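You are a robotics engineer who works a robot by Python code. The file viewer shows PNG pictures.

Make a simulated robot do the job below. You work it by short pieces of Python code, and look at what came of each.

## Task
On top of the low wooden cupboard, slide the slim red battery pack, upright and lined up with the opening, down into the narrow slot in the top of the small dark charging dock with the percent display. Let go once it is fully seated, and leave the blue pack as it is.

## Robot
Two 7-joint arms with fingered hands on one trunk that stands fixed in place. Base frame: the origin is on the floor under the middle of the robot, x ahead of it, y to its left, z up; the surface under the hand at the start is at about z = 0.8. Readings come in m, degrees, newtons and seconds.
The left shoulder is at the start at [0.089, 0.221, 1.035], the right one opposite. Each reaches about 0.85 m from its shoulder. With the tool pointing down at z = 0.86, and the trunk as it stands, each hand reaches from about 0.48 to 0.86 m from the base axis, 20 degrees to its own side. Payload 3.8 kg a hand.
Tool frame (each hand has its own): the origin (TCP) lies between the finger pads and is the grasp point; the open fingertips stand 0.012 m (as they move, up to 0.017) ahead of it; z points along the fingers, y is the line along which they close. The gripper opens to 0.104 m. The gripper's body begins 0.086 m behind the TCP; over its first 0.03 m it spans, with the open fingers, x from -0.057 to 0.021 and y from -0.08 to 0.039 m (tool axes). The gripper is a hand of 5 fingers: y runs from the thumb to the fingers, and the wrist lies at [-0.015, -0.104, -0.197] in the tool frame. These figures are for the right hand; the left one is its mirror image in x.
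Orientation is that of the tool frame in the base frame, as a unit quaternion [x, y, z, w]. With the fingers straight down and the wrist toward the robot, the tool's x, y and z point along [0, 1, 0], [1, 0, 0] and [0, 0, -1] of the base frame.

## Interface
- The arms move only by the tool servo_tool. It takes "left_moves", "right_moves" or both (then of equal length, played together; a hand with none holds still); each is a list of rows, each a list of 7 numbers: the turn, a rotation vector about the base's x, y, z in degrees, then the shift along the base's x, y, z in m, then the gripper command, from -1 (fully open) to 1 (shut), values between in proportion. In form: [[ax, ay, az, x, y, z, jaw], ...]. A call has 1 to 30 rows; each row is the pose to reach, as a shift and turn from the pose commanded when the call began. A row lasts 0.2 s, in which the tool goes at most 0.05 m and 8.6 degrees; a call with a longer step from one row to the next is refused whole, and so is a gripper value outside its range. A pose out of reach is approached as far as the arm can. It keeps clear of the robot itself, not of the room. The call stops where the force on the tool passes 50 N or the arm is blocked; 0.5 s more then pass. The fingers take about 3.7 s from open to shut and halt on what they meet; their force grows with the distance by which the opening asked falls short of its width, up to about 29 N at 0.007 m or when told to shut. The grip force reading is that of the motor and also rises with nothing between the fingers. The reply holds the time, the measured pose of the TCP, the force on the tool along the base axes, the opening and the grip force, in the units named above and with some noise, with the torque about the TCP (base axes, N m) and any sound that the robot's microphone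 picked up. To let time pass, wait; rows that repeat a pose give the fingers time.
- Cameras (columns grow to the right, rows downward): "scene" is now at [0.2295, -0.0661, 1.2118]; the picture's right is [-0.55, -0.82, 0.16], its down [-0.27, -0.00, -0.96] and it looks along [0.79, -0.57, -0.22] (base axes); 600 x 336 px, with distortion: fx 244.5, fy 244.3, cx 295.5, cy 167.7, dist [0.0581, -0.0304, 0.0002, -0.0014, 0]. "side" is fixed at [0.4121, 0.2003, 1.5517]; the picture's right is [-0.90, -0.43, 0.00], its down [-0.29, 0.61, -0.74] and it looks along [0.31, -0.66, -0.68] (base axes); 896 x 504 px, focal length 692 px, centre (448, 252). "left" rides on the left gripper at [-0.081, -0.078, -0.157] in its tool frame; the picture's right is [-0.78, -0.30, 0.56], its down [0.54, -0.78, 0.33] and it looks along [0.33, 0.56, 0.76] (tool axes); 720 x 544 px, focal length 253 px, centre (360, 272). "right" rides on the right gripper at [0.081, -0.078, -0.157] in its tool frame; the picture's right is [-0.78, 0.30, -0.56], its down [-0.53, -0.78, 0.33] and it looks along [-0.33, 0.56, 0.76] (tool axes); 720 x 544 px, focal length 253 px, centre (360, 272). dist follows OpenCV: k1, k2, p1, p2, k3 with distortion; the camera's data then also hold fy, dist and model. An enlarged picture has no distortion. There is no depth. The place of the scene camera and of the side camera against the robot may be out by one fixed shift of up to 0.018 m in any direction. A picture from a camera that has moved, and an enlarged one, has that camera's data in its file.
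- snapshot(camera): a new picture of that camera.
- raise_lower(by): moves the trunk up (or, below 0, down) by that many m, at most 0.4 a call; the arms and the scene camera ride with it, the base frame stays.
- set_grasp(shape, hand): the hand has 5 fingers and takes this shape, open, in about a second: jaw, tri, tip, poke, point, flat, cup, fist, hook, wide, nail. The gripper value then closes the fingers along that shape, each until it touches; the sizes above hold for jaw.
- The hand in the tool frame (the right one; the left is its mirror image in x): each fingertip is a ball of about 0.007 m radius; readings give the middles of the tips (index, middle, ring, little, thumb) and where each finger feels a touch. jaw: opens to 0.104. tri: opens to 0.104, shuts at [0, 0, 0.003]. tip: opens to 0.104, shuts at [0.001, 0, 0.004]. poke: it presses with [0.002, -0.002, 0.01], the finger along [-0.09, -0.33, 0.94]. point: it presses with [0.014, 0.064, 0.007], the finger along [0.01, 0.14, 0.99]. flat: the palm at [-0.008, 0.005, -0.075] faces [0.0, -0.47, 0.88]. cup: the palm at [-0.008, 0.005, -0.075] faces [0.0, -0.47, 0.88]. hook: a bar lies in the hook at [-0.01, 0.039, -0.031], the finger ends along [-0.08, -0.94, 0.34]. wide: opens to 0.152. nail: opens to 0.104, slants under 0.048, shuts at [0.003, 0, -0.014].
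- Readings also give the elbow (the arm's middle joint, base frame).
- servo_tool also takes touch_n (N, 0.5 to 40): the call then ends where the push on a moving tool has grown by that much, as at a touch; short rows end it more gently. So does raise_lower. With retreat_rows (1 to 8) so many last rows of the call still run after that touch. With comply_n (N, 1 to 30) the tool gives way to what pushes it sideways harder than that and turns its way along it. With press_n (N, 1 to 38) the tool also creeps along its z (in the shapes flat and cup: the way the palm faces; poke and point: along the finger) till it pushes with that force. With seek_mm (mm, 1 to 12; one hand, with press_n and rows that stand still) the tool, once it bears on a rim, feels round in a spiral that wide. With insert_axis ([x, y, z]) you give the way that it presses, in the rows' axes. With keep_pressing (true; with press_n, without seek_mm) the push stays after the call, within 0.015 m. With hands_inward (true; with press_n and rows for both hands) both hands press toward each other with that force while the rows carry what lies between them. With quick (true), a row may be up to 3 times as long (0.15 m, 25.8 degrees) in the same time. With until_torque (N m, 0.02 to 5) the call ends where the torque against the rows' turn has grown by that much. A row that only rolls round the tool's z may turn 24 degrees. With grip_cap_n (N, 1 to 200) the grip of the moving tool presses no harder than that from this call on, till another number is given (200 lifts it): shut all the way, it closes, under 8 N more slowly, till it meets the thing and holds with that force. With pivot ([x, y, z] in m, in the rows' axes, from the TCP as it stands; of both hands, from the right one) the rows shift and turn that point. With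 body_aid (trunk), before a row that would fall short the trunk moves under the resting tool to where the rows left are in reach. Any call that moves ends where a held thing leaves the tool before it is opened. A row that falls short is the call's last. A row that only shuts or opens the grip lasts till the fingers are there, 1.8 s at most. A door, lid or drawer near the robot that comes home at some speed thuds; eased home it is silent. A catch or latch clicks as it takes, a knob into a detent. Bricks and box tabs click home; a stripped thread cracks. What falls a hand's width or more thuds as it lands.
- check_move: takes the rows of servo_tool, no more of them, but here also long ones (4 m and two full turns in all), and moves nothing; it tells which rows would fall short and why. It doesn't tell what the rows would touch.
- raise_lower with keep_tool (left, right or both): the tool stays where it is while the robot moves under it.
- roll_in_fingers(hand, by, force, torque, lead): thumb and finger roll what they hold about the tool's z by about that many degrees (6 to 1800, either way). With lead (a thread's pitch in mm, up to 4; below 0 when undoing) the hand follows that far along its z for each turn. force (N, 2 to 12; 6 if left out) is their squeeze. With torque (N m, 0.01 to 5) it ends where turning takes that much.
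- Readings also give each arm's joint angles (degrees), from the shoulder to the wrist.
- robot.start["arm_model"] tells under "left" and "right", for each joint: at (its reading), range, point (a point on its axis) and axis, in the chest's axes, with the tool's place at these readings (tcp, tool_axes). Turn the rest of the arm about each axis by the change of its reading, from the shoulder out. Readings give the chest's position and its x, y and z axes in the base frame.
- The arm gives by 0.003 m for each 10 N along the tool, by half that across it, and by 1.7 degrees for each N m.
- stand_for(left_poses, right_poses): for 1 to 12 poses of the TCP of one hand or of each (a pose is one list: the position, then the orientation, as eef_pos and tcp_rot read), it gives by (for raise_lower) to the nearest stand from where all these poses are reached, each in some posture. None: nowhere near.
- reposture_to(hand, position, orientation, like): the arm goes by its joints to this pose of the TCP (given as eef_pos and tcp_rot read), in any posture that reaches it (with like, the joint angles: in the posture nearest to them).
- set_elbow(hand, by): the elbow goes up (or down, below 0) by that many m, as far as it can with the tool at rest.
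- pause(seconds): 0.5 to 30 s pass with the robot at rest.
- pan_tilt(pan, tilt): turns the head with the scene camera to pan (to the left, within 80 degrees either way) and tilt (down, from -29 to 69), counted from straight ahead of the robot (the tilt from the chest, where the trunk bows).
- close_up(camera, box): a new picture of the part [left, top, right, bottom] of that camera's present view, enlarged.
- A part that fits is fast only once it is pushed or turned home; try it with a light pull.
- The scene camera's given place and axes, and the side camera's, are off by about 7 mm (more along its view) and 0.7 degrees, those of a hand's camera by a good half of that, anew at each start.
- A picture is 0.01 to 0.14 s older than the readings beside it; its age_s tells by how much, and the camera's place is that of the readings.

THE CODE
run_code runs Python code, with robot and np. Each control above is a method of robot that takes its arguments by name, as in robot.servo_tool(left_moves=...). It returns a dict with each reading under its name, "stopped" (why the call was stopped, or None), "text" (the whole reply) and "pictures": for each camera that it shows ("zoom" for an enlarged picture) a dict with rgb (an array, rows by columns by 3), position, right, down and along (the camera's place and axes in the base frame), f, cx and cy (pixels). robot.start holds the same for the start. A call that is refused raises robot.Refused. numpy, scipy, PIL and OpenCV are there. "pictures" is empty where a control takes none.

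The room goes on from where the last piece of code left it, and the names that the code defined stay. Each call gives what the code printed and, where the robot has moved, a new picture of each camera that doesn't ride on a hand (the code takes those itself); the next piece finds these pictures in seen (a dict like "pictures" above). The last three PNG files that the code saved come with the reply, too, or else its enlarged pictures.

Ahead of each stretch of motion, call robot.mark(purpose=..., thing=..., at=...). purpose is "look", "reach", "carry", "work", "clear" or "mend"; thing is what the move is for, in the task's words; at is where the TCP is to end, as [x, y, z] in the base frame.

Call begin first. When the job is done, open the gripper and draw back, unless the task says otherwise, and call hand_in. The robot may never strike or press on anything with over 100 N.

Request:
begin()

```text
The code runs in /workdir/runs/start0.
time_s: 0.0
left_eef_pos: [0.5607, 0.0576, 1.0592]
left_tcp_rot: [0.707, 0.707, 0.001, 0.0]
left_contact_force: [-0.5, -0.5, -0.6]
left_moment: [-0.01, -0.01, -0.01]
left_gripper_width: 0.1037
left_finger_force: 0.0
left_shape: jaw
left_fingertips: [[-0.0058, 0.0583, 0.0032], [0.0115, 0.059, 0.0036], [0.0285, 0.0594, -0.0002], [0.043, 0.0571, -0.019], [0.0007, -0.0589, 0.0019]]
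left_joint angles: [102.6, 20.6, -47.4, 97.7, 52.1, -115.2, 53.7]
left_elbow: [0.3732, 0.3059, 1.0364]
right_eef_pos: [0.4601, -0.3785, 1.1094]
right_tcp_rot: [0.706, 0.708, 0.0, 0.0]
right_contact_force: [-0.4, -0.2, 0.5]
right_moment: [0.02, 0.0, 0.01]
right_gripper_width: 0.1037
right_finger_force: 0.0
right_shape: jaw
right_fingertips: [[0.0056, 0.0578, 0.0032], [-0.0108, 0.0589, 0.004], [-0.0288, 0.0583, -0.0001], [-0.0425, 0.0563, -0.0188], [0.0008, -0.0595, 0.0018]]
right_joint angles: [29.8, 107.4, 23.4, 106.9, 105.1, -84.5, 23.1]
right_elbow: [0.0928, -0.4963, 1.1379]
trunk travel left (down, up): [-0.128, 0.329]
chest position: [0.0509, 0.0002, 1.0461]
chest axes: [[0.9605, 0.0004, -0.2784], [-0.0004, 1.0, 0.0001], [0.2784, 0.0, 0.9605]]
head pan, tilt: [-34.7, -0.4]
at 0 s; pictures: scene, side
```

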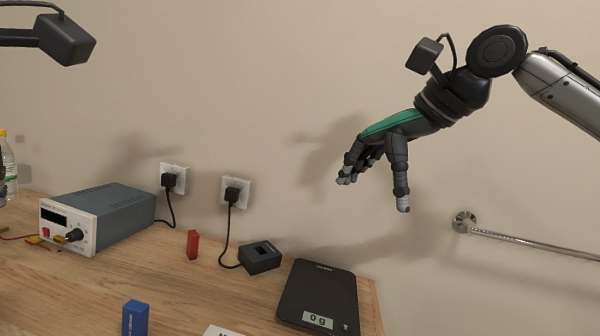

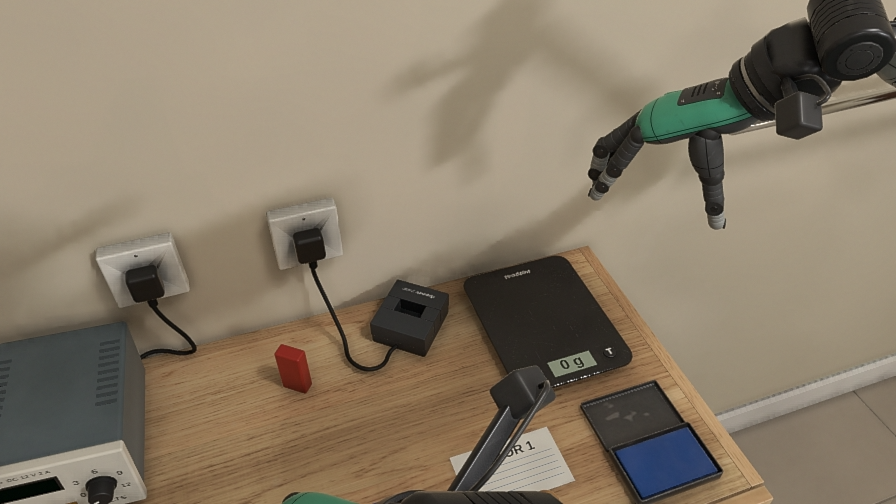

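```python
from PIL import Image
import cv2, json
print(robot.start.keys())
for k,v in robot.start['pictures'].items():
    print(k,{a:(b if a!='rgb' else b.shape) for a,b in v.items()})
print(robot.start['arm_model'])
def save(p,name):
    Image.fromarray(p['rgb']).save(name)
def meta(p): return {a:(b if a!='rgb' else b.shape) for a,b in p.items()}
z1=robot.close_up(camera='side',box=[350,260,470,370])['pictures']['zoom']; save(z1,'z1.png'); print(meta(z1))
z2=robot.close_up(camera='side',box=[240,320,350,410])['pictures']['zoom']; save(z2,'z2.png'); print(meta(z2))
z3=robot.close_up(camera='scene',box=[170,210,300,290])['pictures']['zoom']; save(z3,'z3.png'); print(meta(z3))
```

```text
dict_keys(['stopped', 'text', 'time_s', 'left_eef_pos', 'left_tcp_rot', 'left_contact_force', 'left_moment', 'left_gripper_width', 'left_finger_force', 'left_shape', 'left_fingertips', 'left_joint angles', 'left_elbow', 'right_eef_pos', 'right_tcp_rot', 'right_contact_force', 'right_moment', 'right_gripper_width', 'right_finger_force', 'right_shape', 'right_fingertips', 'right_joint angles', 'right_elbow', 'trunk travel left (down, up)', 'chest position', 'chest axes', 'head pan, tilt', 'pictures', 'arm_model'])
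scene {'position': array([ 0.2295, -0.0661,  1.2118]), 'right': array([-0.547 , -0.822 ,  0.1586]), 'down': array([-0.2723, -0.0044, -0.9622]), 'along': array([ 0.7916, -0.5695, -0.2214]), 'f': 244.5, 'cx': 295.5, 'cy': 167.7, 'fy': 244.3, 'dist': array([ 0.0581, -0.0304,  0.0002, -0.0014,  0.    ]), 'model': 'radial', 'age_s': 0.044, 'rgb': (336, 600, 3)}
right {'position': array([ 0.3841, -0.2973,  1.2659]), 'right': array([ 0.2966, -0.7765,  0.5561]), 'down': array([-0.7778, -0.5343, -0.3312]), 'along': array([ 0.5542, -0.3342, -0.7623]), 'f': 253.0, 'cx': 360.0, 'cy': 272.0, 'age_s': 0.025, 'rgb': (544, 720, 3)}
left {'position': array([ 0.4845, -0.0231,  1.2146]), 'right': array([-0.2954, -0.7759, -0.5574]), 'down': array([-0.7782,  0.5339, -0.3307]), 'along': array([ 0.5541,  0.3361, -0.7615]), 'f': 253.0, 'cx': 360.0, 'cy': 272.0, 'age_s': 0.026, 'rgb': (544, 720, 3)}
side {'position': array([0.4121, 0.2003, 1.5517]), 'right': array([-0.9037, -0.4282,  0.    ]), 'down': array([-0.2902,  0.6126, -0.7352]), 'along': array([ 0.3148, -0.6644, -0.6779]), 'f': 692.4, 'cx': 448.0, 'cy': 252.0, 'age_s': 0.021, 'rgb': (504, 896, 3)}
{'left': {'at': [102.64, 20.63, -47.35, 97.69, 52.09, -115.17, 53.69], 'range': [[-66.0, 170.0], [-23.0, 147.0], [-147.0, 147.0], [2.0, 144.0], [-164.0, 164.0], [-115.0, 115.0], [-172.0, 172.0]], 'point': [[0.0396, 0.1522, 0.0002], [0.0396, 0.2212, 0.0002], [0.1196, 0.2521, 0.0181], [0.3094, 0.3037, 0.0813], [0.3346, 0.2348, 0.1619], [0.3304, 0.0721, 0.3144], [0.3745, 0.0722, 0.2815]], 'axis': [[0.0, -1.0, 0.0001], [-0.2191, 0.0001, 0.9757], [-0.9132, -0.3523, -0.205], [0.394, -0.6341, -0.6653], [0.0186, 0.7292, -0.684], [-0.4829, -0.5925, -0.6448], [-0.8003, -0.0003, 0.5996]], 'slides': [False, False, False, False, False, False, False], 'tcp':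 [0.4857, 0.0572, 0.1541], 'tool_axes': [[-0.0005, 1.0, -0.0001], [0.9605, 0.0005, 0.2783], [0.2783, 0.0, -0.9605]]}, 'right': {'at': [29.77, 107.41, 23.44, 106.9, 105.06, -84.54, 23.11], 'range': [[-66.0, 170.0], [-23.0, 147.0], [-147.0, 147.0], [2.0, 144.0], [-164.0, 164.0], [-115.0, 115.0], [-172.0, 172.0]], 'point': [[0.0396, -0.152, 0.0002], [0.0396, -0.221, 0.0002], [0.0266, -0.3046, 0.023], [0.0142, -0.4961, 0.0993], [0.0808, -0.4811, 0.1843], [0.2201, -0.3938, 0.335], [0.2641, -0.3938, 0.302]], 'axis': [[0.0, -1.0, 0.0001], [-0.8679, 0.0, -0.4968], [-0.1487, -0.9542, 0.2597], [-0.7801, 0.2746, 0.5622], [0.6247, 0.3912, 0.6758], [0.2359, -0.9196, 0.3143], [0.8004, 0.0005, -0.5995]], 'slides': [False, False, False, False, False, False, False], 'tcp': [0.3753, -0.3787, 0.1747], 'tool_axes': [[-0.0006, 1.0, -0.0001], [0.9605, 0.0006, 0.2784], [0.2784, 0.0001, -0.9605]]}}
{'position': array([0.4121, 0.2003, 1.5517]), 'right': array([-0.9037, -0.4282,  0.    ]), 'down': array([-0.2902,  0.6126, -0.7352]), 'along': array([ 0.3148, -0.6644, -0.6779]), 'f': 3172.3, 'cx': 622.1, 'cy': -36.7, 'age_s': 0.021, 'rgb': (504, 896, 3)}
{'position': array([0.4121, 0.2003, 1.5517]), 'right': array([-0.9037, -0.4282,  0.    ]), 'down': array([-0.2902,  0.6126, -0.7352]), 'along': array([ 0.3148, -0.6644, -0.6779]), 'f': 3877.2, 'cx': 1304.8, 'cy': -380.8, 'age_s': 0.021, 'rgb': (504, 896, 3)}
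{'position': array([ 0.2295, -0.0661,  1.2118]), 'right': array([-0.547 , -0.822 ,  0.1586]), 'down': array([-0.2723, -0.0044, -0.9622]), 'along': array([ 0.7916, -0.5695, -0.2214]), 'f': 1024.9, 'cx': 549.4, 'cy': -174.8, 'age_s': 0.044, 'rgb': (332, 600, 3)}
at 0 s; pictures: z1.png, z2.png, z3.png
```

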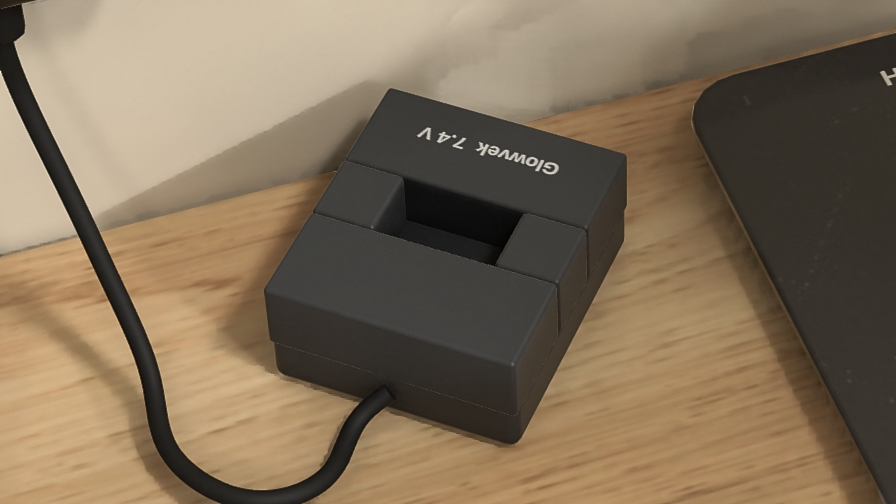

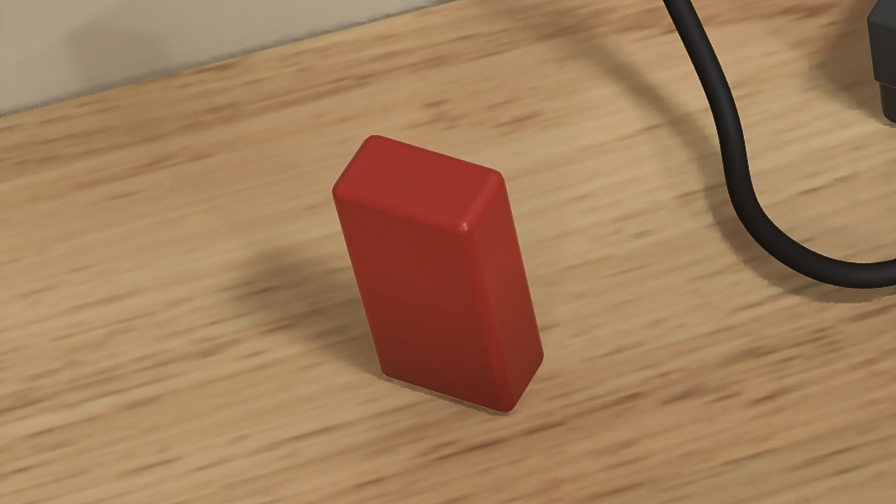

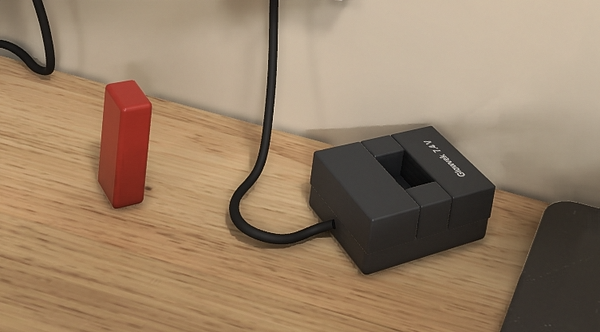

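```python
P0=robot.start['pictures']
save(P0['right'],'r0.png'); save(P0['left'],'l0.png')
def ray(p,u,v):
    d=p['along']+p['right']*(u-p['cx'])/p['f']+p['down']*(v-p['cy'])/p.get('fy',p['f'])
    return np.array(p['position']),d/np.linalg.norm(d)
def onz(p,u,v,z):
    o,d=ray(p,u,v); return o+d*(z-o[2])/d[2]
def tri(*obs):
    A=np.zeros((3,3));b=np.zeros(3)
    rs=[ray(*o) for o in obs]
    for o,d in rs:
        M=np.eye(3)-np.outer(d,d);A+=M;b+=M@o
    x=np.linalg.solve(A,b)
    return x,[round(float(np.linalg.norm(np.cross(x-o,d))),4) for o,d in rs]
def proj(p,X):
    d=np.array(X)-p['position']
    return np.array([p['cx']+p['f']*(d@p['right'])/(d@p['along']),p['cy']+p.get('fy',p['f'])*(d@p['down'])/(d@p['along'])]).T
np.set_printoptions(precision=4,suppress=True)
for n,a,b in [('dock A',(390,89),(431,125)),('B',(627,155),(495,186)),('C',(517,365),(369,220)),('D',(265,290),(314,152)),('Cbot',(517,443),(365,275)),('s1',(404,177),(404,150)),('s2',(524,213),(436,181)),('s3',(496,265),(406,190)),('s4',(373,229),(375,157))]:
    print(n,*tri((z1,*a),(z3,*b)))
for n,a,b in [('t1',(372,134),(134,80)),('t2',(503,172),(152,104)),('t3',(466,230),(122,109)),('t4',(332,190),(105,85)),('b3',(508,412),(113,209)),('b2',(544,358),(142,202))]:
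    print(n,*tri((z2,*a),(z3,*b)))
```

```text
dock A [ 0.7823 -0.4075  0.8418] [0.0026, 0.0026]
B [ 0.7018 -0.412   0.8431] [0.0029, 0.0029]
C [ 0.6932 -0.3206  0.8463] [0.0025, 0.0025]
D [ 0.7759 -0.3189  0.8414] [0.0017, 0.0017]
Cbot [ 0.6956 -0.3238  0.8065] [0.002, 0.002]
s1 [ 0.7603 -0.3762  0.8413] [0.0026, 0.0026]
s2 [ 0.7201 -0.3786  0.842 ] [0.0021, 0.0021]
s3 [ 0.7185 -0.3568  0.8414] [0.0019, 0.0019]
s4 [ 0.7589 -0.3541  0.8409] [0.002, 0.002]
t1 [ 0.8459 -0.2212  0.8699] [0.0004, 0.0004]
t2 [ 0.8126 -0.2244  0.8704] [0.0004, 0.0004]
t3 [ 0.8101 -0.2065  0.8715] [0.0004, 0.0004]
t4 [ 0.8443 -0.2038  0.87  ] [0.0006, 0.0006]
b3 [ 0.81   -0.206   0.8039] [0.0009, 0.0009]
b2 [ 0.8113 -0.223   0.8037] [0.0006, 0.0006]
at 0 s; pictures: r0.png, l0.png
```

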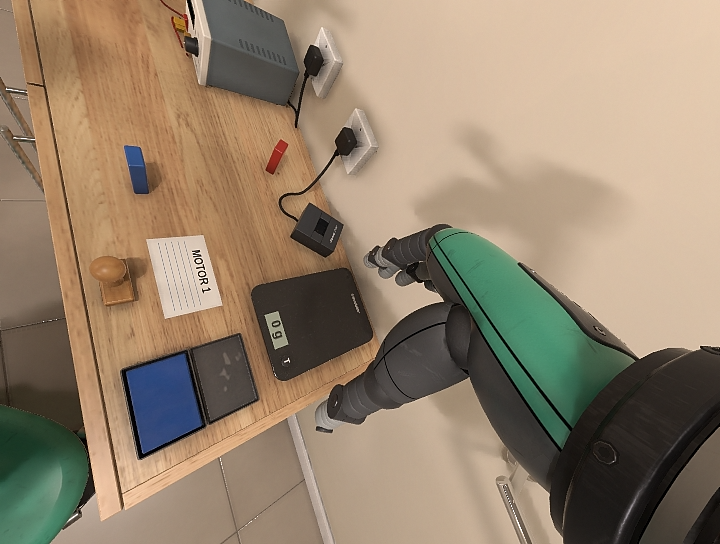

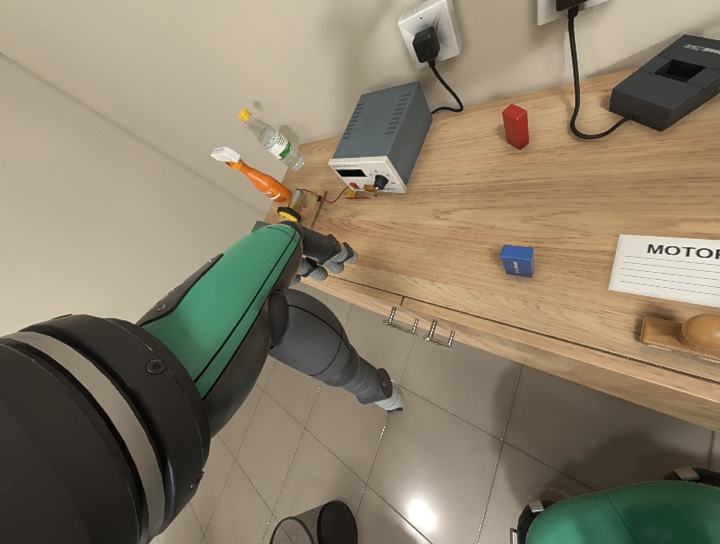

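```python
z4=robot.close_up(camera='right',box=[258,185,378,275])['pictures']['zoom']; save(z4,'z4.png'); print(meta(z4))
z5=robot.close_up(camera='right',box=[220,112,340,202])['pictures']['zoom']; save(z5,'z5.png'); print(meta(z5))
z6=robot.close_up(camera='left',box=[456,82,576,172])['pictures']['zoom']; save(z6,'z6.png'); print(meta(z6))
```

```text
{'position': array([ 0.3841, -0.2973,  1.2659]), 'right': array([ 0.2966, -0.7765,  0.5561]), 'down': array([-0.7778, -0.5343, -0.3312]), 'along': array([ 0.5542, -0.3342, -0.7623]), 'f': 1517.9, 'cx': 612.0, 'cy': 524.0, 'age_s': 0.025, 'rgb': (544, 720, 3)}
{'position': array([ 0.3841, -0.2973,  1.2659]), 'right': array([ 0.2966, -0.7765,  0.5561]), 'down': array([-0.7778, -0.5343, -0.3312]), 'along': array([ 0.5542, -0.3342, -0.7623]), 'f': 1517.9, 'cx': 840.0, 'cy': 962.0, 'age_s': 0.025, 'rgb': (544, 720, 3)}
{'position': array([ 0.4845, -0.0231,  1.2146]), 'right': array([-0.2954, -0.7759, -0.5574]), 'down': array([-0.7782,  0.5339, -0.3307]), 'along': array([ 0.5541,  0.3361, -0.7615]), 'f': 1517.9, 'cx': -576.0, 'cy': 1142.0, 'age_s': 0.026, 'rgb': (544, 720, 3)}
at 0 s; pictures: z4.png, z5.png, z6.png
```

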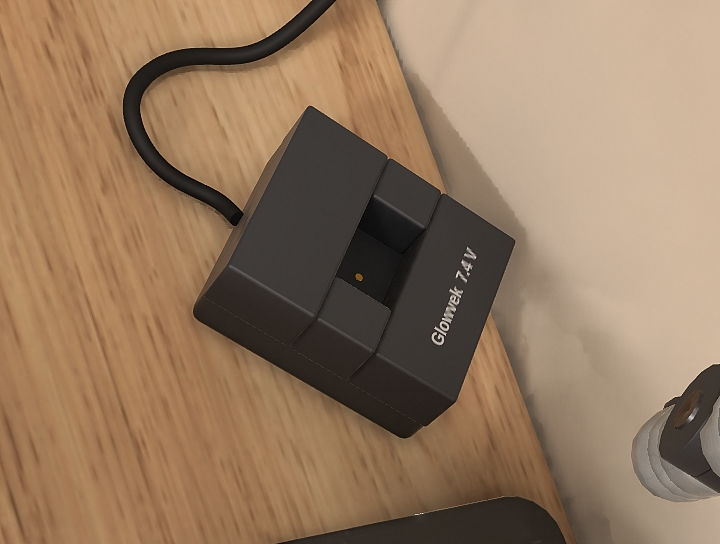

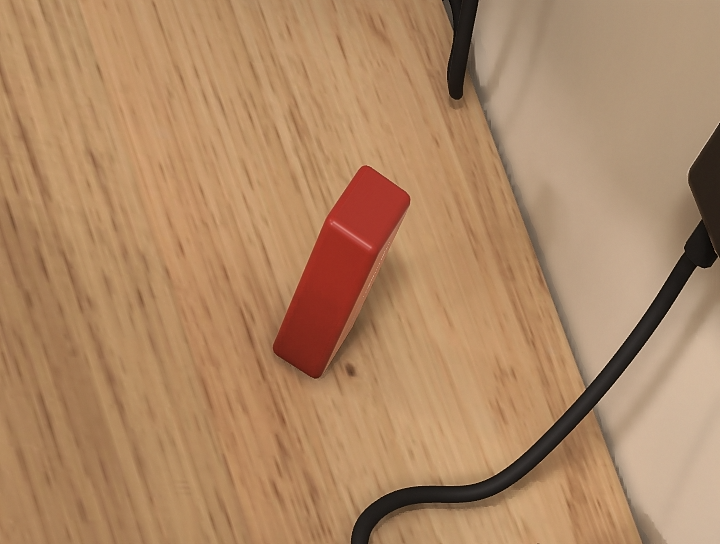

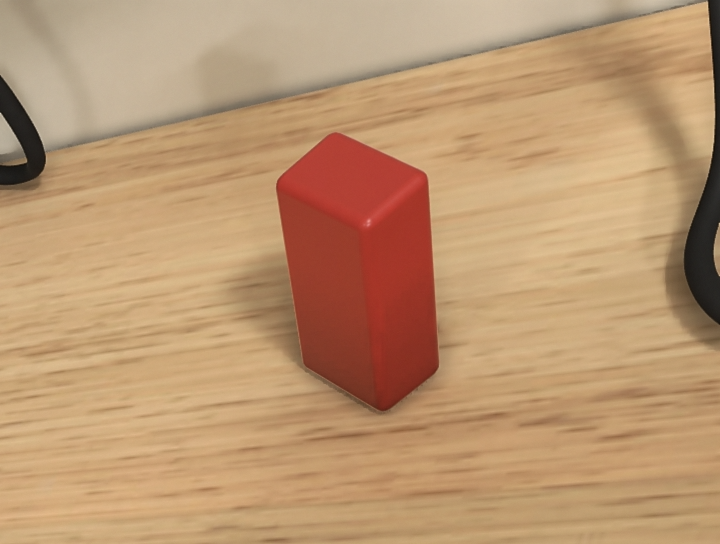

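```python
z7=robot.close_up(camera='left',box=[580,28,720,138])['pictures']['zoom']; save(z7,'z7.png'); print(meta(z7))
z8=robot.close_up(camera='scene',box=[210,230,310,286])['pictures']['zoom']; save(z8,'z8.png'); print(meta(z8))
z9=robot.close_up(camera='scene',box=[145,217,245,273])['pictures']['zoom']; save(z9,'z9.png'); print(meta(z9))
```

```text
{'position': array([ 0.4845, -0.0231,  1.2146]), 'right': array([-0.2954, -0.7759, -0.5574]), 'down': array([-0.7782,  0.5339, -0.3307]), 'along': array([ 0.5541,  0.3361, -0.7615]), 'f': 1251.2, 'cx': -1060.4, 'cy': 1206.7, 'age_s': 0.026, 'rgb': (544, 720, 3)}
{'position': array([ 0.2295, -0.0661,  1.2118]), 'right': array([-0.547 , -0.822 ,  0.1586]), 'down': array([-0.2723, -0.0044, -0.9622]), 'along': array([ 0.7916, -0.5695, -0.2214]), 'f': 1467.3, 'cx': 510.1, 'cy': -370.5, 'age_s': 0.044, 'rgb': (332, 600, 3)}
{'position': array([ 0.2295, -0.0661,  1.2118]), 'right': array([-0.547 , -0.822 ,  0.1586]), 'down': array([-0.2723, -0.0044, -0.9622]), 'along': array([ 0.7916, -0.5695, -0.2214]), 'f': 1454.1, 'cx': 886.3, 'cy': -287.5, 'age_s': 0.044, 'rgb': (332, 600, 3)}
at 0 s; pictures: z7.png, z8.png, z9.png
```

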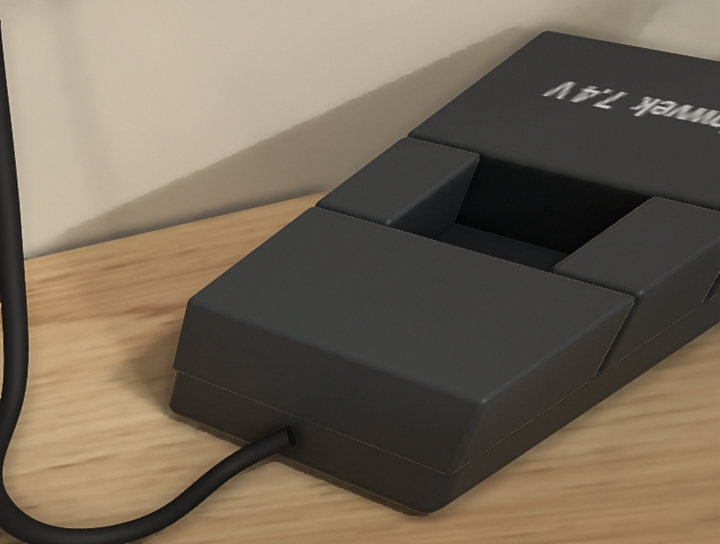

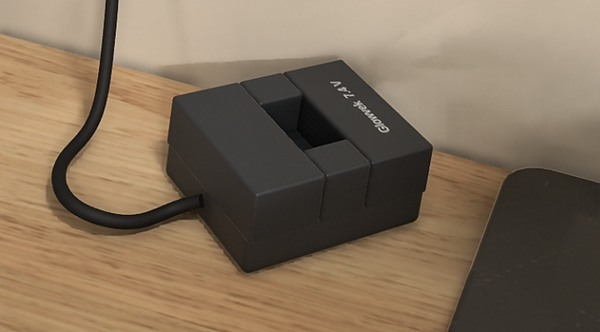

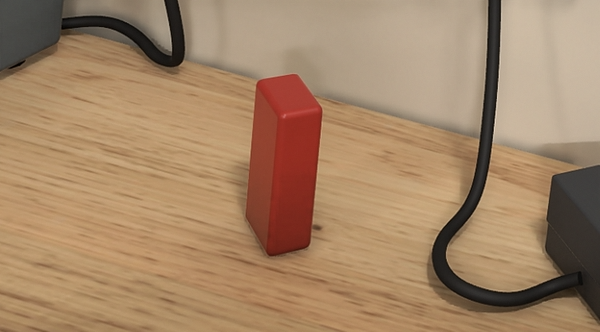

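```python
za=robot.close_up(camera='side',box=[80,180,400,400])['pictures']['zoom']; save(za,'za.png')
zb=robot.close_up(camera='right',box=[190,15,450,210])['pictures']['zoom']; save(zb,'zb.png')
zc=robot.close_up(camera='scene',box=[110,150,320,280])['pictures']['zoom']; save(zc,'zc.png')
```

```text
at 0 s; pictures: za.png, zb.png, zc.png
```

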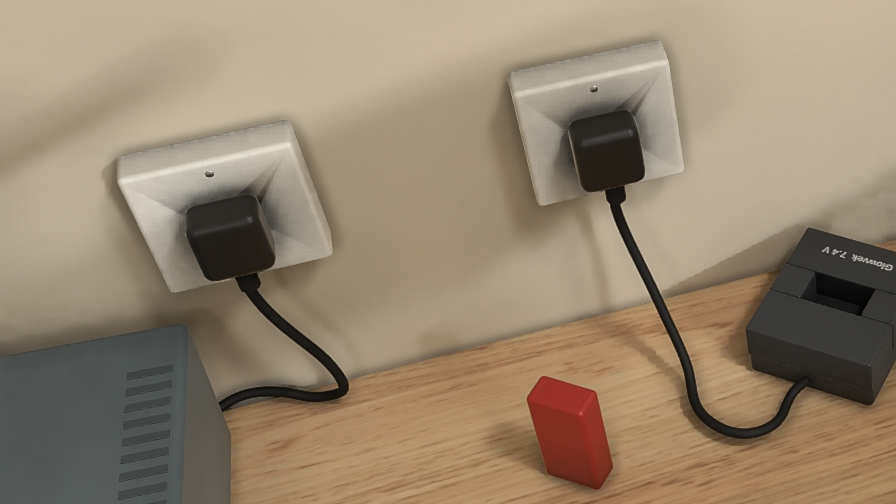

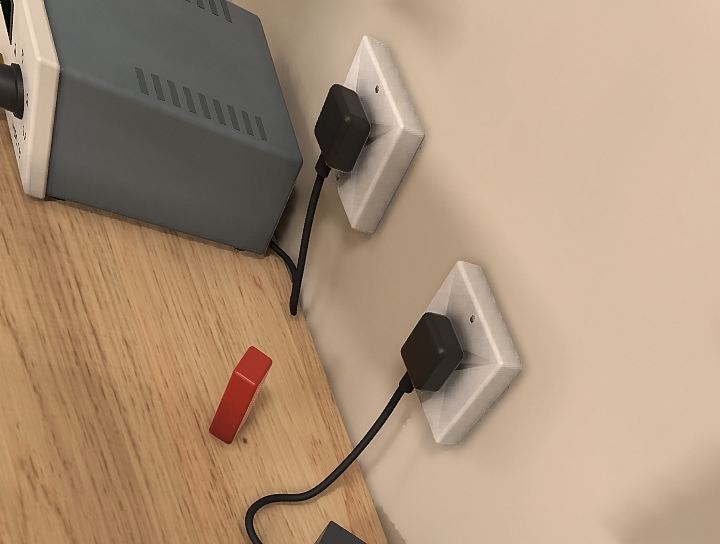

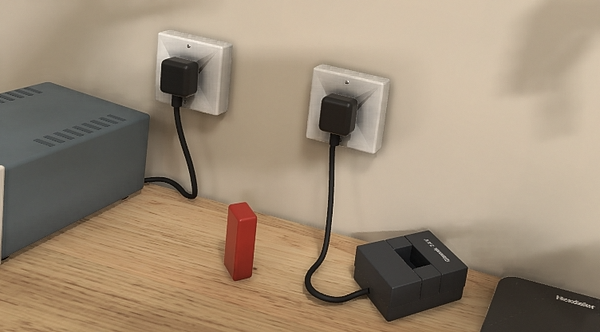

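```python
from scipy.optimize import least_squares
from scipy.spatial.transform import Rotation as R
def Rm(p):
    M=np.stack([p['right'],p['down'],p['along']],1); U,_,V=np.linalg.svd(M); return U@V
def corr(p,c):
    M=Rm(p); M2=M@R.from_rotvec(c[3:]).as_matrix(); q=dict(p)
    q['position']=p['position']+M@c[:3]; q['right'],q['down'],q['along']=M2.T; return q
cam={id(z1):'side',id(z2):'side',id(za):'side',id(z3):'scene',id(z8):'scene',id(z9):'scene',id(zc):'scene',id(z4):'right',id(z5):'right',id(zb):'right',id(z6):'left',id(z7):'left',id(P0['right']):'right',id(P0['left']):'left',id(P0['side']):'side'}
F={'A':[(z1,390,89),(z4,515,241),(z7,545,31),(z8,343,60)],
'B':[(z1,627,155),(z4,456,402),(z8,433,147)],
'C':[(z1,517,365),(z4,229,266),(z7,482,403),(z8,256,195)],
'D':[(z1,265,290),(z4,309,106),(z7,189,300),(z8,174,97)],
's1':[(z1,404,177),(z4,426,229),(z7,479,154),(z8,302,95)],
's2':[(z1,524,213),(z4,391,310),(z7,655,197),(z8,349,139)],
's3':[(z1,496,265),(z4,335,277),(z7,552,271),(z8,304,150)],
's4':[(z1,373,229),(z4,373,194),(z7,388,224),(z8,260,105)],
'e1':[(z1,346,161),(z4,442,194),(z7,408,136),(z8,283,74)],
'e2':[(z1,587,229),(z4,376,352),(z8,372,163)],
'e3':[(z1,558,284),(z4,318,318),(z7,637,295),(z8,326,175)],
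'e4':[(z1,314,212),(z4,389,158),(z7,315,206),(z8,240,83)],
'knot':[(z5,350,370),(z9,317,227)],
'scr1':[(za,594,89),(zb,472,319),(zc,347,82)],
'scr2':[(za,209.5,174),(zb,377,89),(zc,189,46)],
'pt3':[(z2,466,229),(z5,331,221),(z6,368,224),(z9,281,116)],
'pt1':[(z2,373,135),(z5,409,198),(z6,335,133),(z9,297,74)],
'pt2':[(z2,501,173),(z5,373,250),(z6,427,177),(z9,321,110)],
'pt4':[(z2,333,190),(z5,365,166),(z6,278,183),(z9,257,82)],
'pb3':[(z2,508,411),(z5,274,350),(z6,384,410),(z9,269,255)],
'pb2':[(z2,543,358),(z5,319,378),(z6,438,369),(z9,309,246)],
'plugc':[(za,616,203),(zb,403,391),(zc,334,146)],
'plugTL':[(za,572,137),(zb,426,314),(zc,323,101)],
'plugTR':[(za,634,128),(zb,438,350),(zc,351,107)],
'sockTL':[(za,510,92),(zb,461,262),(zc,314,69)],
'sockTR':[(za,668,60),(zb,503,364),(zc,386,83)],
'cab':[(z1,391,391),(z4,239,219),(z7,294,436),(z8,202,200)],
}
names=['side','scene','right','left']
sig={'side':[.009]*3+[np.radians(.6)]*3,'scene':[.009]*3+[np.radians(.6)]*3,'right':[.003]*3+[np.radians(.35)]*3,'left':[.003]*3+[np.radians(.35)]*3}
def BA(F):
    keys=list(F)
    x0=np.concatenate([np.zeros(24)]+[tri(*F[k])[0] for k in keys])
    def res(x):
        C={n:x[6*i:6*i+6] for i,n in enumerate(names)}
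        r=[C[n]/sig[n] for n in names]; cache={}
        for j,k in enumerate(keys):
            X=x[24+3*j:27+3*j]
            for p,u,v in F[k]:
                if id(p) not in cache: cache[id(p)]=corr(p,C[cam[id(p)]])
                r.append((proj(cache[id(p)],X)-[u,v])/(4 if k[:4] in('plug','sock') else 1.5))
        return np.concatenate(r)
    s=least_squares(res,x0,x_scale=0.01)
    return {n:s.x[6*i:6*i+6] for i,n in enumerate(names)},{k:s.x[24+3*j:27+3*j] for j,k in enumerate(keys)},s
C,X,s=BA(F)
print(np.sqrt(np.mean(s.fun**2)))
for n in names: print(n,C[n][:3],np.degrees(C[n][3:]))
for k in X: print(k,X[k])
zt=0.80
for p,u,v in [(z5,445,0),(z5,640,544),(z6,60,150),(z6,700,5),(z4,560,500)]:
    print('wall',onz(corr(p,C[cam[id(p)]]),u,v,zt))
```

```text
0.4592946623385863
side [-0.0011  0.0044  0.0079] [-0.221  -0.1396  0.1146]
scene [ 0.0002  0.0052 -0.0083] [ 0.1609 -0.0128 -0.3258]
right [ 0.0012 -0.0006  0.0045] [-0.2654  0.0719  0.3859]
left [-0.0028  0.0017 -0.0038] [-0.0513  0.1101 -0.2774]
A [ 0.7873 -0.4112  0.8289]
B [ 0.7071 -0.417   0.8288]
C [ 0.6998 -0.3255  0.8303]
D [ 0.7801 -0.3199  0.83  ]
s1 [ 0.7652 -0.3784  0.8292]
s2 [ 0.7242 -0.3811  0.8296]
s3 [ 0.722  -0.3581  0.8301]
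s4 [ 0.7629 -0.3553  0.8299]
e1 [ 0.7846 -0.3776  0.8289]
e2 [ 0.7044 -0.383   0.83  ]
e3 [ 0.7029 -0.3596  0.8298]
e4 [ 0.7828 -0.3539  0.8293]
knot [ 0.8302 -0.2298  0.7912]
scr1 [ 0.8602 -0.3192  0.9884]
scr2 [ 1.0005 -0.1791  0.9881]
pt3 [ 0.8143 -0.2066  0.8606]
pt1 [ 0.8485 -0.2197  0.8605]
pt2 [ 0.8155 -0.2225  0.8609]
pt4 [ 0.8474 -0.2029  0.8601]
pb3 [ 0.8145 -0.2061  0.7924]
pb2 [ 0.8165 -0.2232  0.7912]
plugc [ 0.8513 -0.3094  0.9144]
plugTL [ 0.8607 -0.2948  0.97  ]
plugTR [ 0.8331 -0.314   0.9724]
sockTL [ 0.8954 -0.293   0.9934]
sockTR [ 0.8317 -0.3507  0.9959]
cab [ 0.7399 -0.3215  0.8022]
wall [ 1.0324 -0.1669  0.8   ]
wall [ 0.8402 -0.3552  0.8   ]
wall [ 0.9877 -0.203   0.8   ]
wall [ 0.8626 -0.3275  0.8   ]
wall [ 0.7174 -0.4799  0.8   ]
at 0 s; pictures: none, as the robot has not moved
```

```python
def RB(phi,yaw=4.0):
    f=np.radians(phi)
    M=np.array([[np.cos(f),0,np.sin(f)],[0,-1,0],[np.sin(f),0,-np.cos(f)]]).T
    return R.from_euler('z',yaw,degrees=True)*R.from_matrix(M)
pk=np.array([0.8314,-0.213,0.848]); sl=np.array([0.7436,-0.3682,0.863])
for phi in [0,15,25,35,45]:
    q=list(RB(phi).as_quat())
    poses=[list(p)+q for p in [pk,pk+[0,0,.07],sl,sl+[0,0,.06]]]
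    r=robot.stand_for(right_poses=poses)
    print(phi,r['text'])
print(r.keys())
print('blue',onz(corr(P0['right'],C['right']),140,190,0.79))
```

```text
0 by: None
15 by: None
25 by: None
35 by: None
45 by: -0.1
dict_keys(['stopped', 'text', 'by', 'pictures'])
blue [ 0.6169 -0.0868  0.79  ]
at 0 s; pictures: scene, side
```

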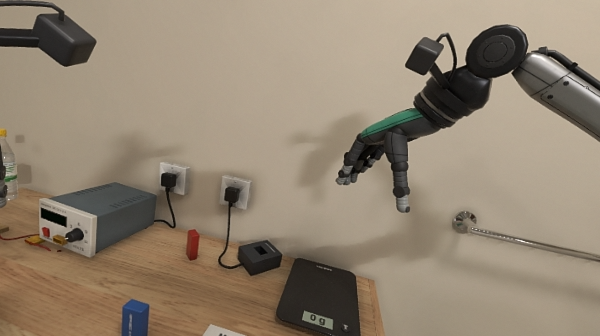

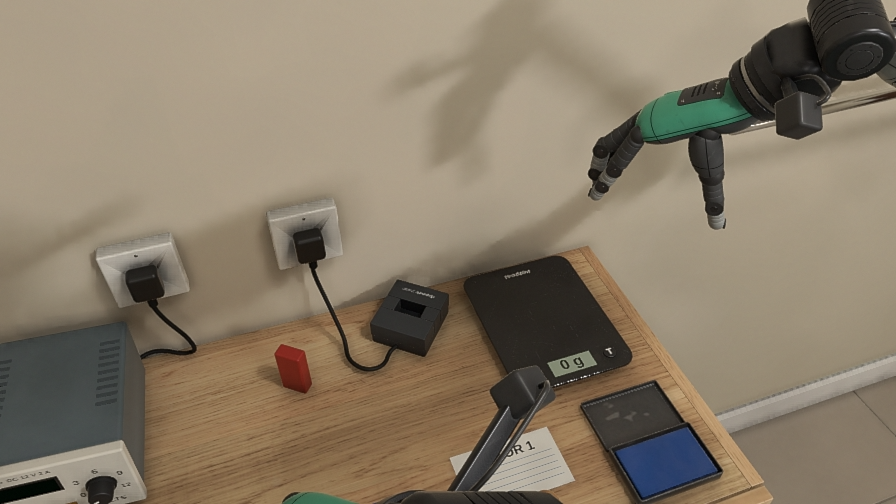

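```python
def RA(roll,pitch,yaw=4.0):
    M=np.array([[0,1,0],[1,0,0],[0,0,-1]]).T
    return R.from_euler('z',yaw,degrees=True)*R.from_euler('y',-pitch,degrees=True)*R.from_euler('x',-roll,degrees=True)*R.from_matrix(M)
for phi in [35,40,45,50,55,60,70,80]:
    q=list(RB(phi).as_quat())
    print('B',phi,[robot.stand_for(right_poses=[list(p)+q])['by'] for p in [pk,pk+[0,0,.07],sl,sl+[0,0,.06]]])
for roll,pitch in [(0,0),(15,0),(0,15),(15,15),(0,30)]:
    q=list(RA(roll,pitch).as_quat())
    print('A',roll,pitch,[robot.stand_for(right_poses=[list(p)+q])['by'] for p in [pk,pk+[0,0,.07],sl,sl+[0,0,.06]]])
```

```text
B 35 [-0.1, None, -0.1, -0.1]
B 40 [-0.1, -0.1, -0.1, -0.1]
B 45 [-0.1, -0.1, 0.0, 0.0]
B 50 [-0.1, -0.1, 0.0, 0.0]
B 55 [-0.1, -0.1, 0.0, 0.0]
B 60 [-0.1, -0.1, 0.0, 0.0]
B 70 [-0.1, -0.1, 0.0, 0.0]
B 80 [-0.1, -0.1, 0.0, 0.0]
A 0 0 [None, None, -0.1, -0.1]
A 15 0 [None, None, -0.1, -0.1]
A 0 15 [-0.1, -0.1, -0.1, -0.1]
A 15 15 [-0.1, -0.1, -0.1, -0.1]
A 0 30 [-0.1, -0.1, 0.0, 0.0]
at 0 s; pictures: scene, side
```

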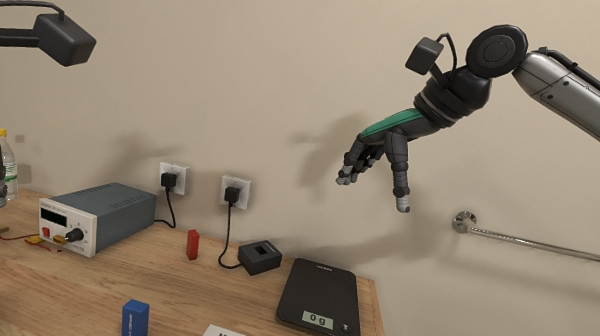

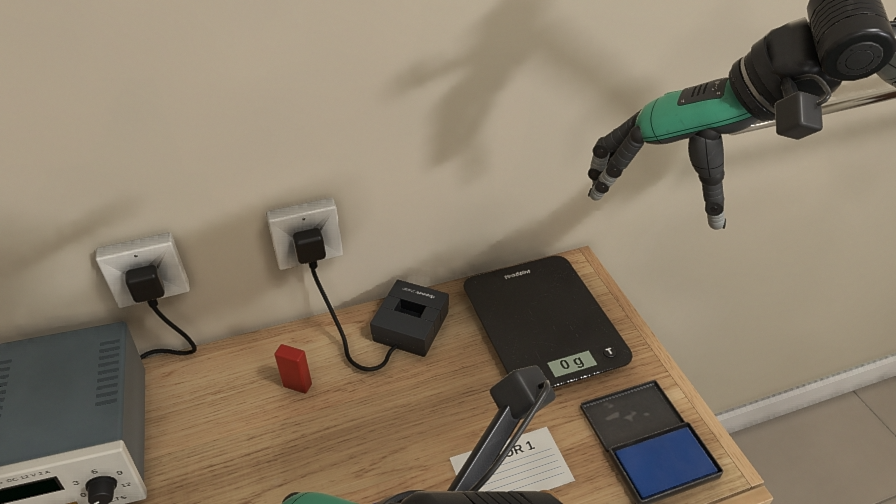

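```python
zd=robot.close_up(camera='right',box=[60,130,260,320])['pictures']['zoom']; save(zd,'zd.png')
ze=robot.close_up(camera='left',box=[480,220,720,400])['pictures']['zoom']; save(ze,'ze.png')
def cp(p,n=None): return corr(p,C[n or cam[id(p)]])
print('floor corner',tri((cp(z1),407,221),(cp(z4),402,254),(cp(z7),456,224)))
print('seam',tri((cp(z1),517,416),(cp(z7),452,473),(cp(z8),249,239)))
for z in [0.85,0.86,0.87,0.88]: print(onz(cp(P0['right']),107,270,z),onz(cp(P0['left']),708,330,z))
print(onz(cp(P0['right']),118,285,0.81))
def enh(p,g=0.5): return (255*(p['rgb']/255.)**g).astype(np.uint8)
Image.fromarray(enh(z4)[150:350,290:470]).resize((900,1000),Image.BICUBIC).save('zf.png')
```

```text
floor corner (array([ 0.7646, -0.3784,  0.8098]), [0.0002, 0.0001, 0.0003])
seam (array([ 0.6986, -0.324 ,  0.8101]), [0.0004, 0.0001, 0.0005])
[ 0.4711 -0.1592  0.85  ] [ 0.4753 -0.1628  0.85  ]
[ 0.4691 -0.1626  0.86  ] [ 0.4755 -0.159   0.86  ]
[ 0.4671 -0.166   0.87  ] [ 0.4756 -0.1551  0.87  ]
[ 0.4651 -0.1694  0.88  ] [ 0.4758 -0.1513  0.88  ]
[ 0.4679 -0.1677  0.81  ]
at 0 s; pictures: zd.png, ze.png, zf.png
```

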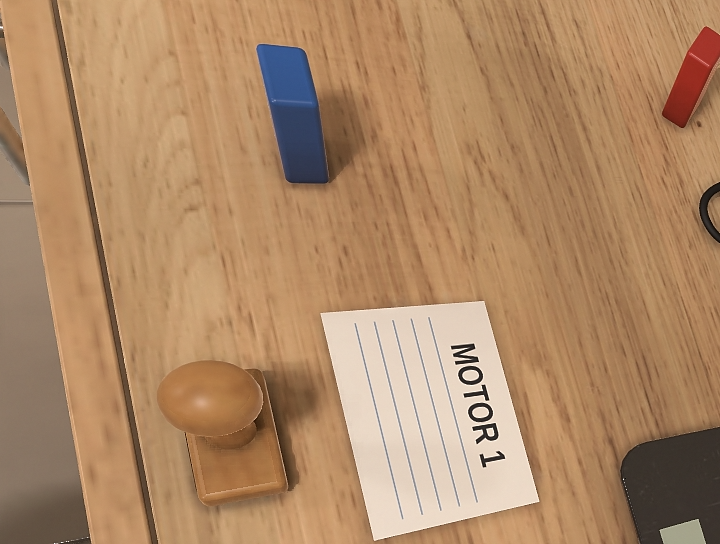

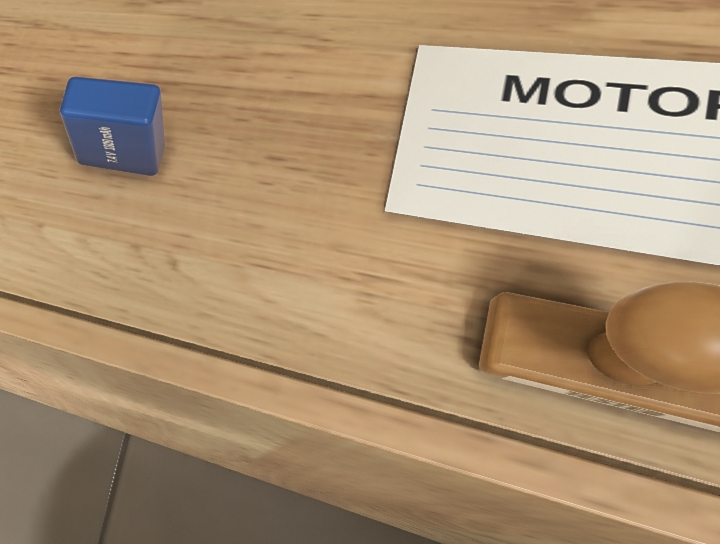

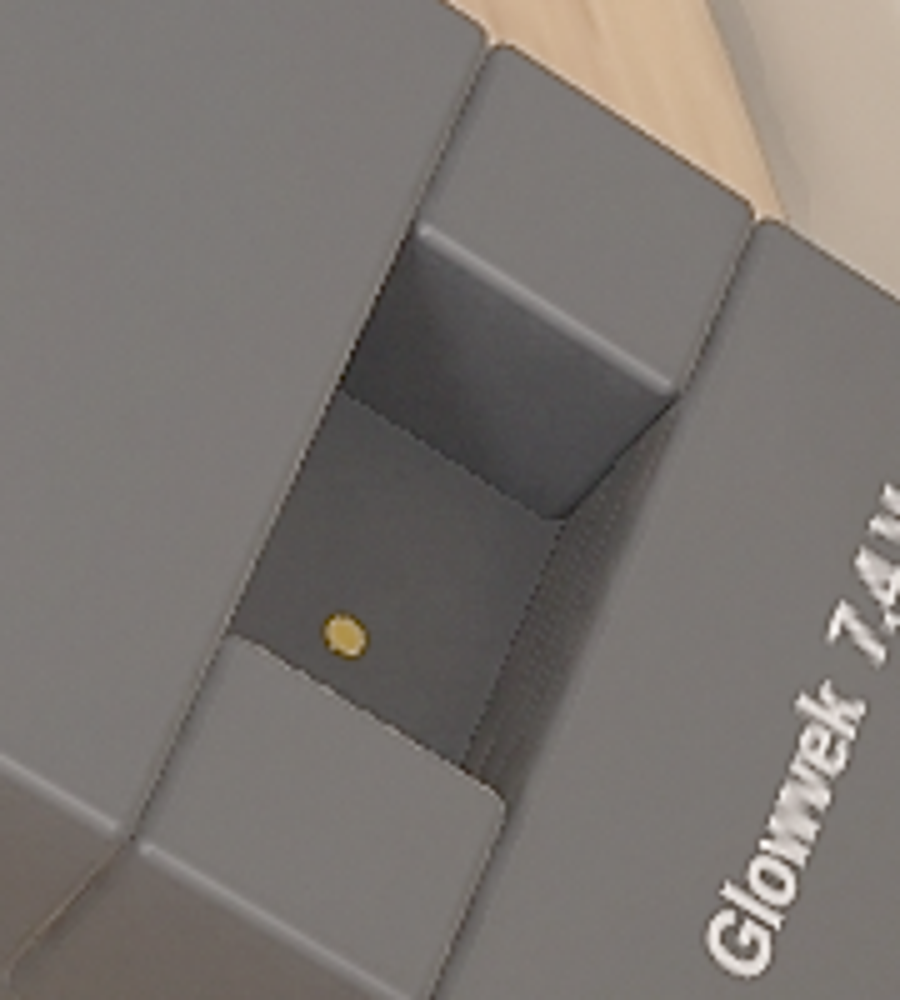

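```python
robot.mark(purpose='reach',thing='slim red battery pack',at=[0.833,-0.213,0.850])
r=robot.raise_lower(by=-0.11,touch_n=10); print(r['text'])
if not r['stopped']:
    r=robot.set_grasp(shape='tri',hand='right'); print(r['text'])
```

```text
time_s: 7.7
left_eef_pos: [0.5614, 0.057, 0.9493]
left_tcp_rot: [0.708, 0.707, 0.001, 0.0]
left_contact_force: [-0.1, -0.5, -0.5]
left_moment: [0.03, 0.0, -0.01]
left_gripper_width: 0.1037
left_finger_force: 0.0
left_shape: jaw
left_fingertips: [[-0.0058, 0.0583, 0.0032], [0.0115, 0.059, 0.0036], [0.0285, 0.0594, -0.0002], [0.043, 0.0571, -0.019], [0.0007, -0.0589, 0.0019]]
left_joint angles: [127.3, 26.9, -54.8, 104.0, 68.5, -115.1, 64.3]
left_elbow: [0.4085, 0.3327, 0.9494]
right_eef_pos: [0.4593, -0.3781, 0.9995]
right_tcp_rot: [0.706, 0.708, 0.0, 0.0]
right_contact_force: [-0.1, 0.9, -0.3]
right_moment: [-0.03, 0.04, -0.01]
right_gripper_width: 0.1037
right_finger_force: 0.1
right_shape: jaw
right_fingertips: [[0.0056, 0.0578, 0.0032], [-0.0108, 0.0589, 0.004], [-0.0288, 0.0583, -0.0001], [-0.0425, 0.0563, -0.0188], [0.0008, -0.0595, 0.0018]]
right_joint angles: [50.8, 102.8, 27.3, 109.0, 105.7, -97.0, 24.6]
right_elbow: [0.1401, -0.5042, 0.9734]
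trunk travel left (down, up): [-0.018, 0.439]
chest position: [0.1093, 0.0004, 0.9111]
chest axes: [[0.8776, 0.0, -0.4795], [0.0, 1.0, 0.0001], [0.4795, -0.0001, 0.8776]]
head pan, tilt: [-34.7, -0.4]
time_s: 8.6
left_eef_pos: [0.5606, 0.0571, 0.9483]
left_tcp_rot: [0.708, 0.707, 0.001, 0.0]
left_contact_force: [1.0, -1.7, 0.4]
left_moment: [0.02, -0.01, 0.02]
left_gripper_width: 0.1037
left_finger_force: 0.1
left_shape: jaw
left_fingertips: [[-0.0058, 0.0583, 0.0032], [0.0115, 0.059, 0.0036], [0.0285, 0.0594, -0.0002], [0.043, 0.0571, -0.019], [0.0007, -0.0589, 0.0019]]
left_joint angles: [127.2, 26.9, -54.8, 104.0, 68.5, -115.1, 64.3]
left_elbow: [0.4076, 0.3344, 0.9505]
right_eef_pos: [0.4593, -0.3794, 1.0001]
right_tcp_rot: [0.706, 0.708, 0.0, 0.0]
right_contact_force: [-0.5, 0.3, 0.2]
right_moment: [-0.01, 0.01, 0.03]
right_gripper_width: 0.1023
right_finger_force: 0.0
right_shape: tri
right_fingertips: [[0.008, 0.0577, 0.0035], [-0.0092, 0.0593, 0.0035], [-0.0251, -0.0078, -0.0513], [-0.0361, -0.0091, -0.0568], [0.0008, -0.0595, 0.0018]]
right_joint angles: [50.7, 102.8, 27.2, 109.0, 105.7, -97.0, 24.6]
right_elbow: [0.1401, -0.5042, 0.9734]
trunk travel left (down, up): [-0.018, 0.439]
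chest position: [0.1095, 0.0004, 0.911]
chest axes: [[0.8774, 0.0, -0.4798], [0.0, 1.0, 0.0001], [0.4798, -0.0001, 0.8774]]
head pan, tilt: [-34.7, -0.4]
at 9 s; pictures: scene, side
```

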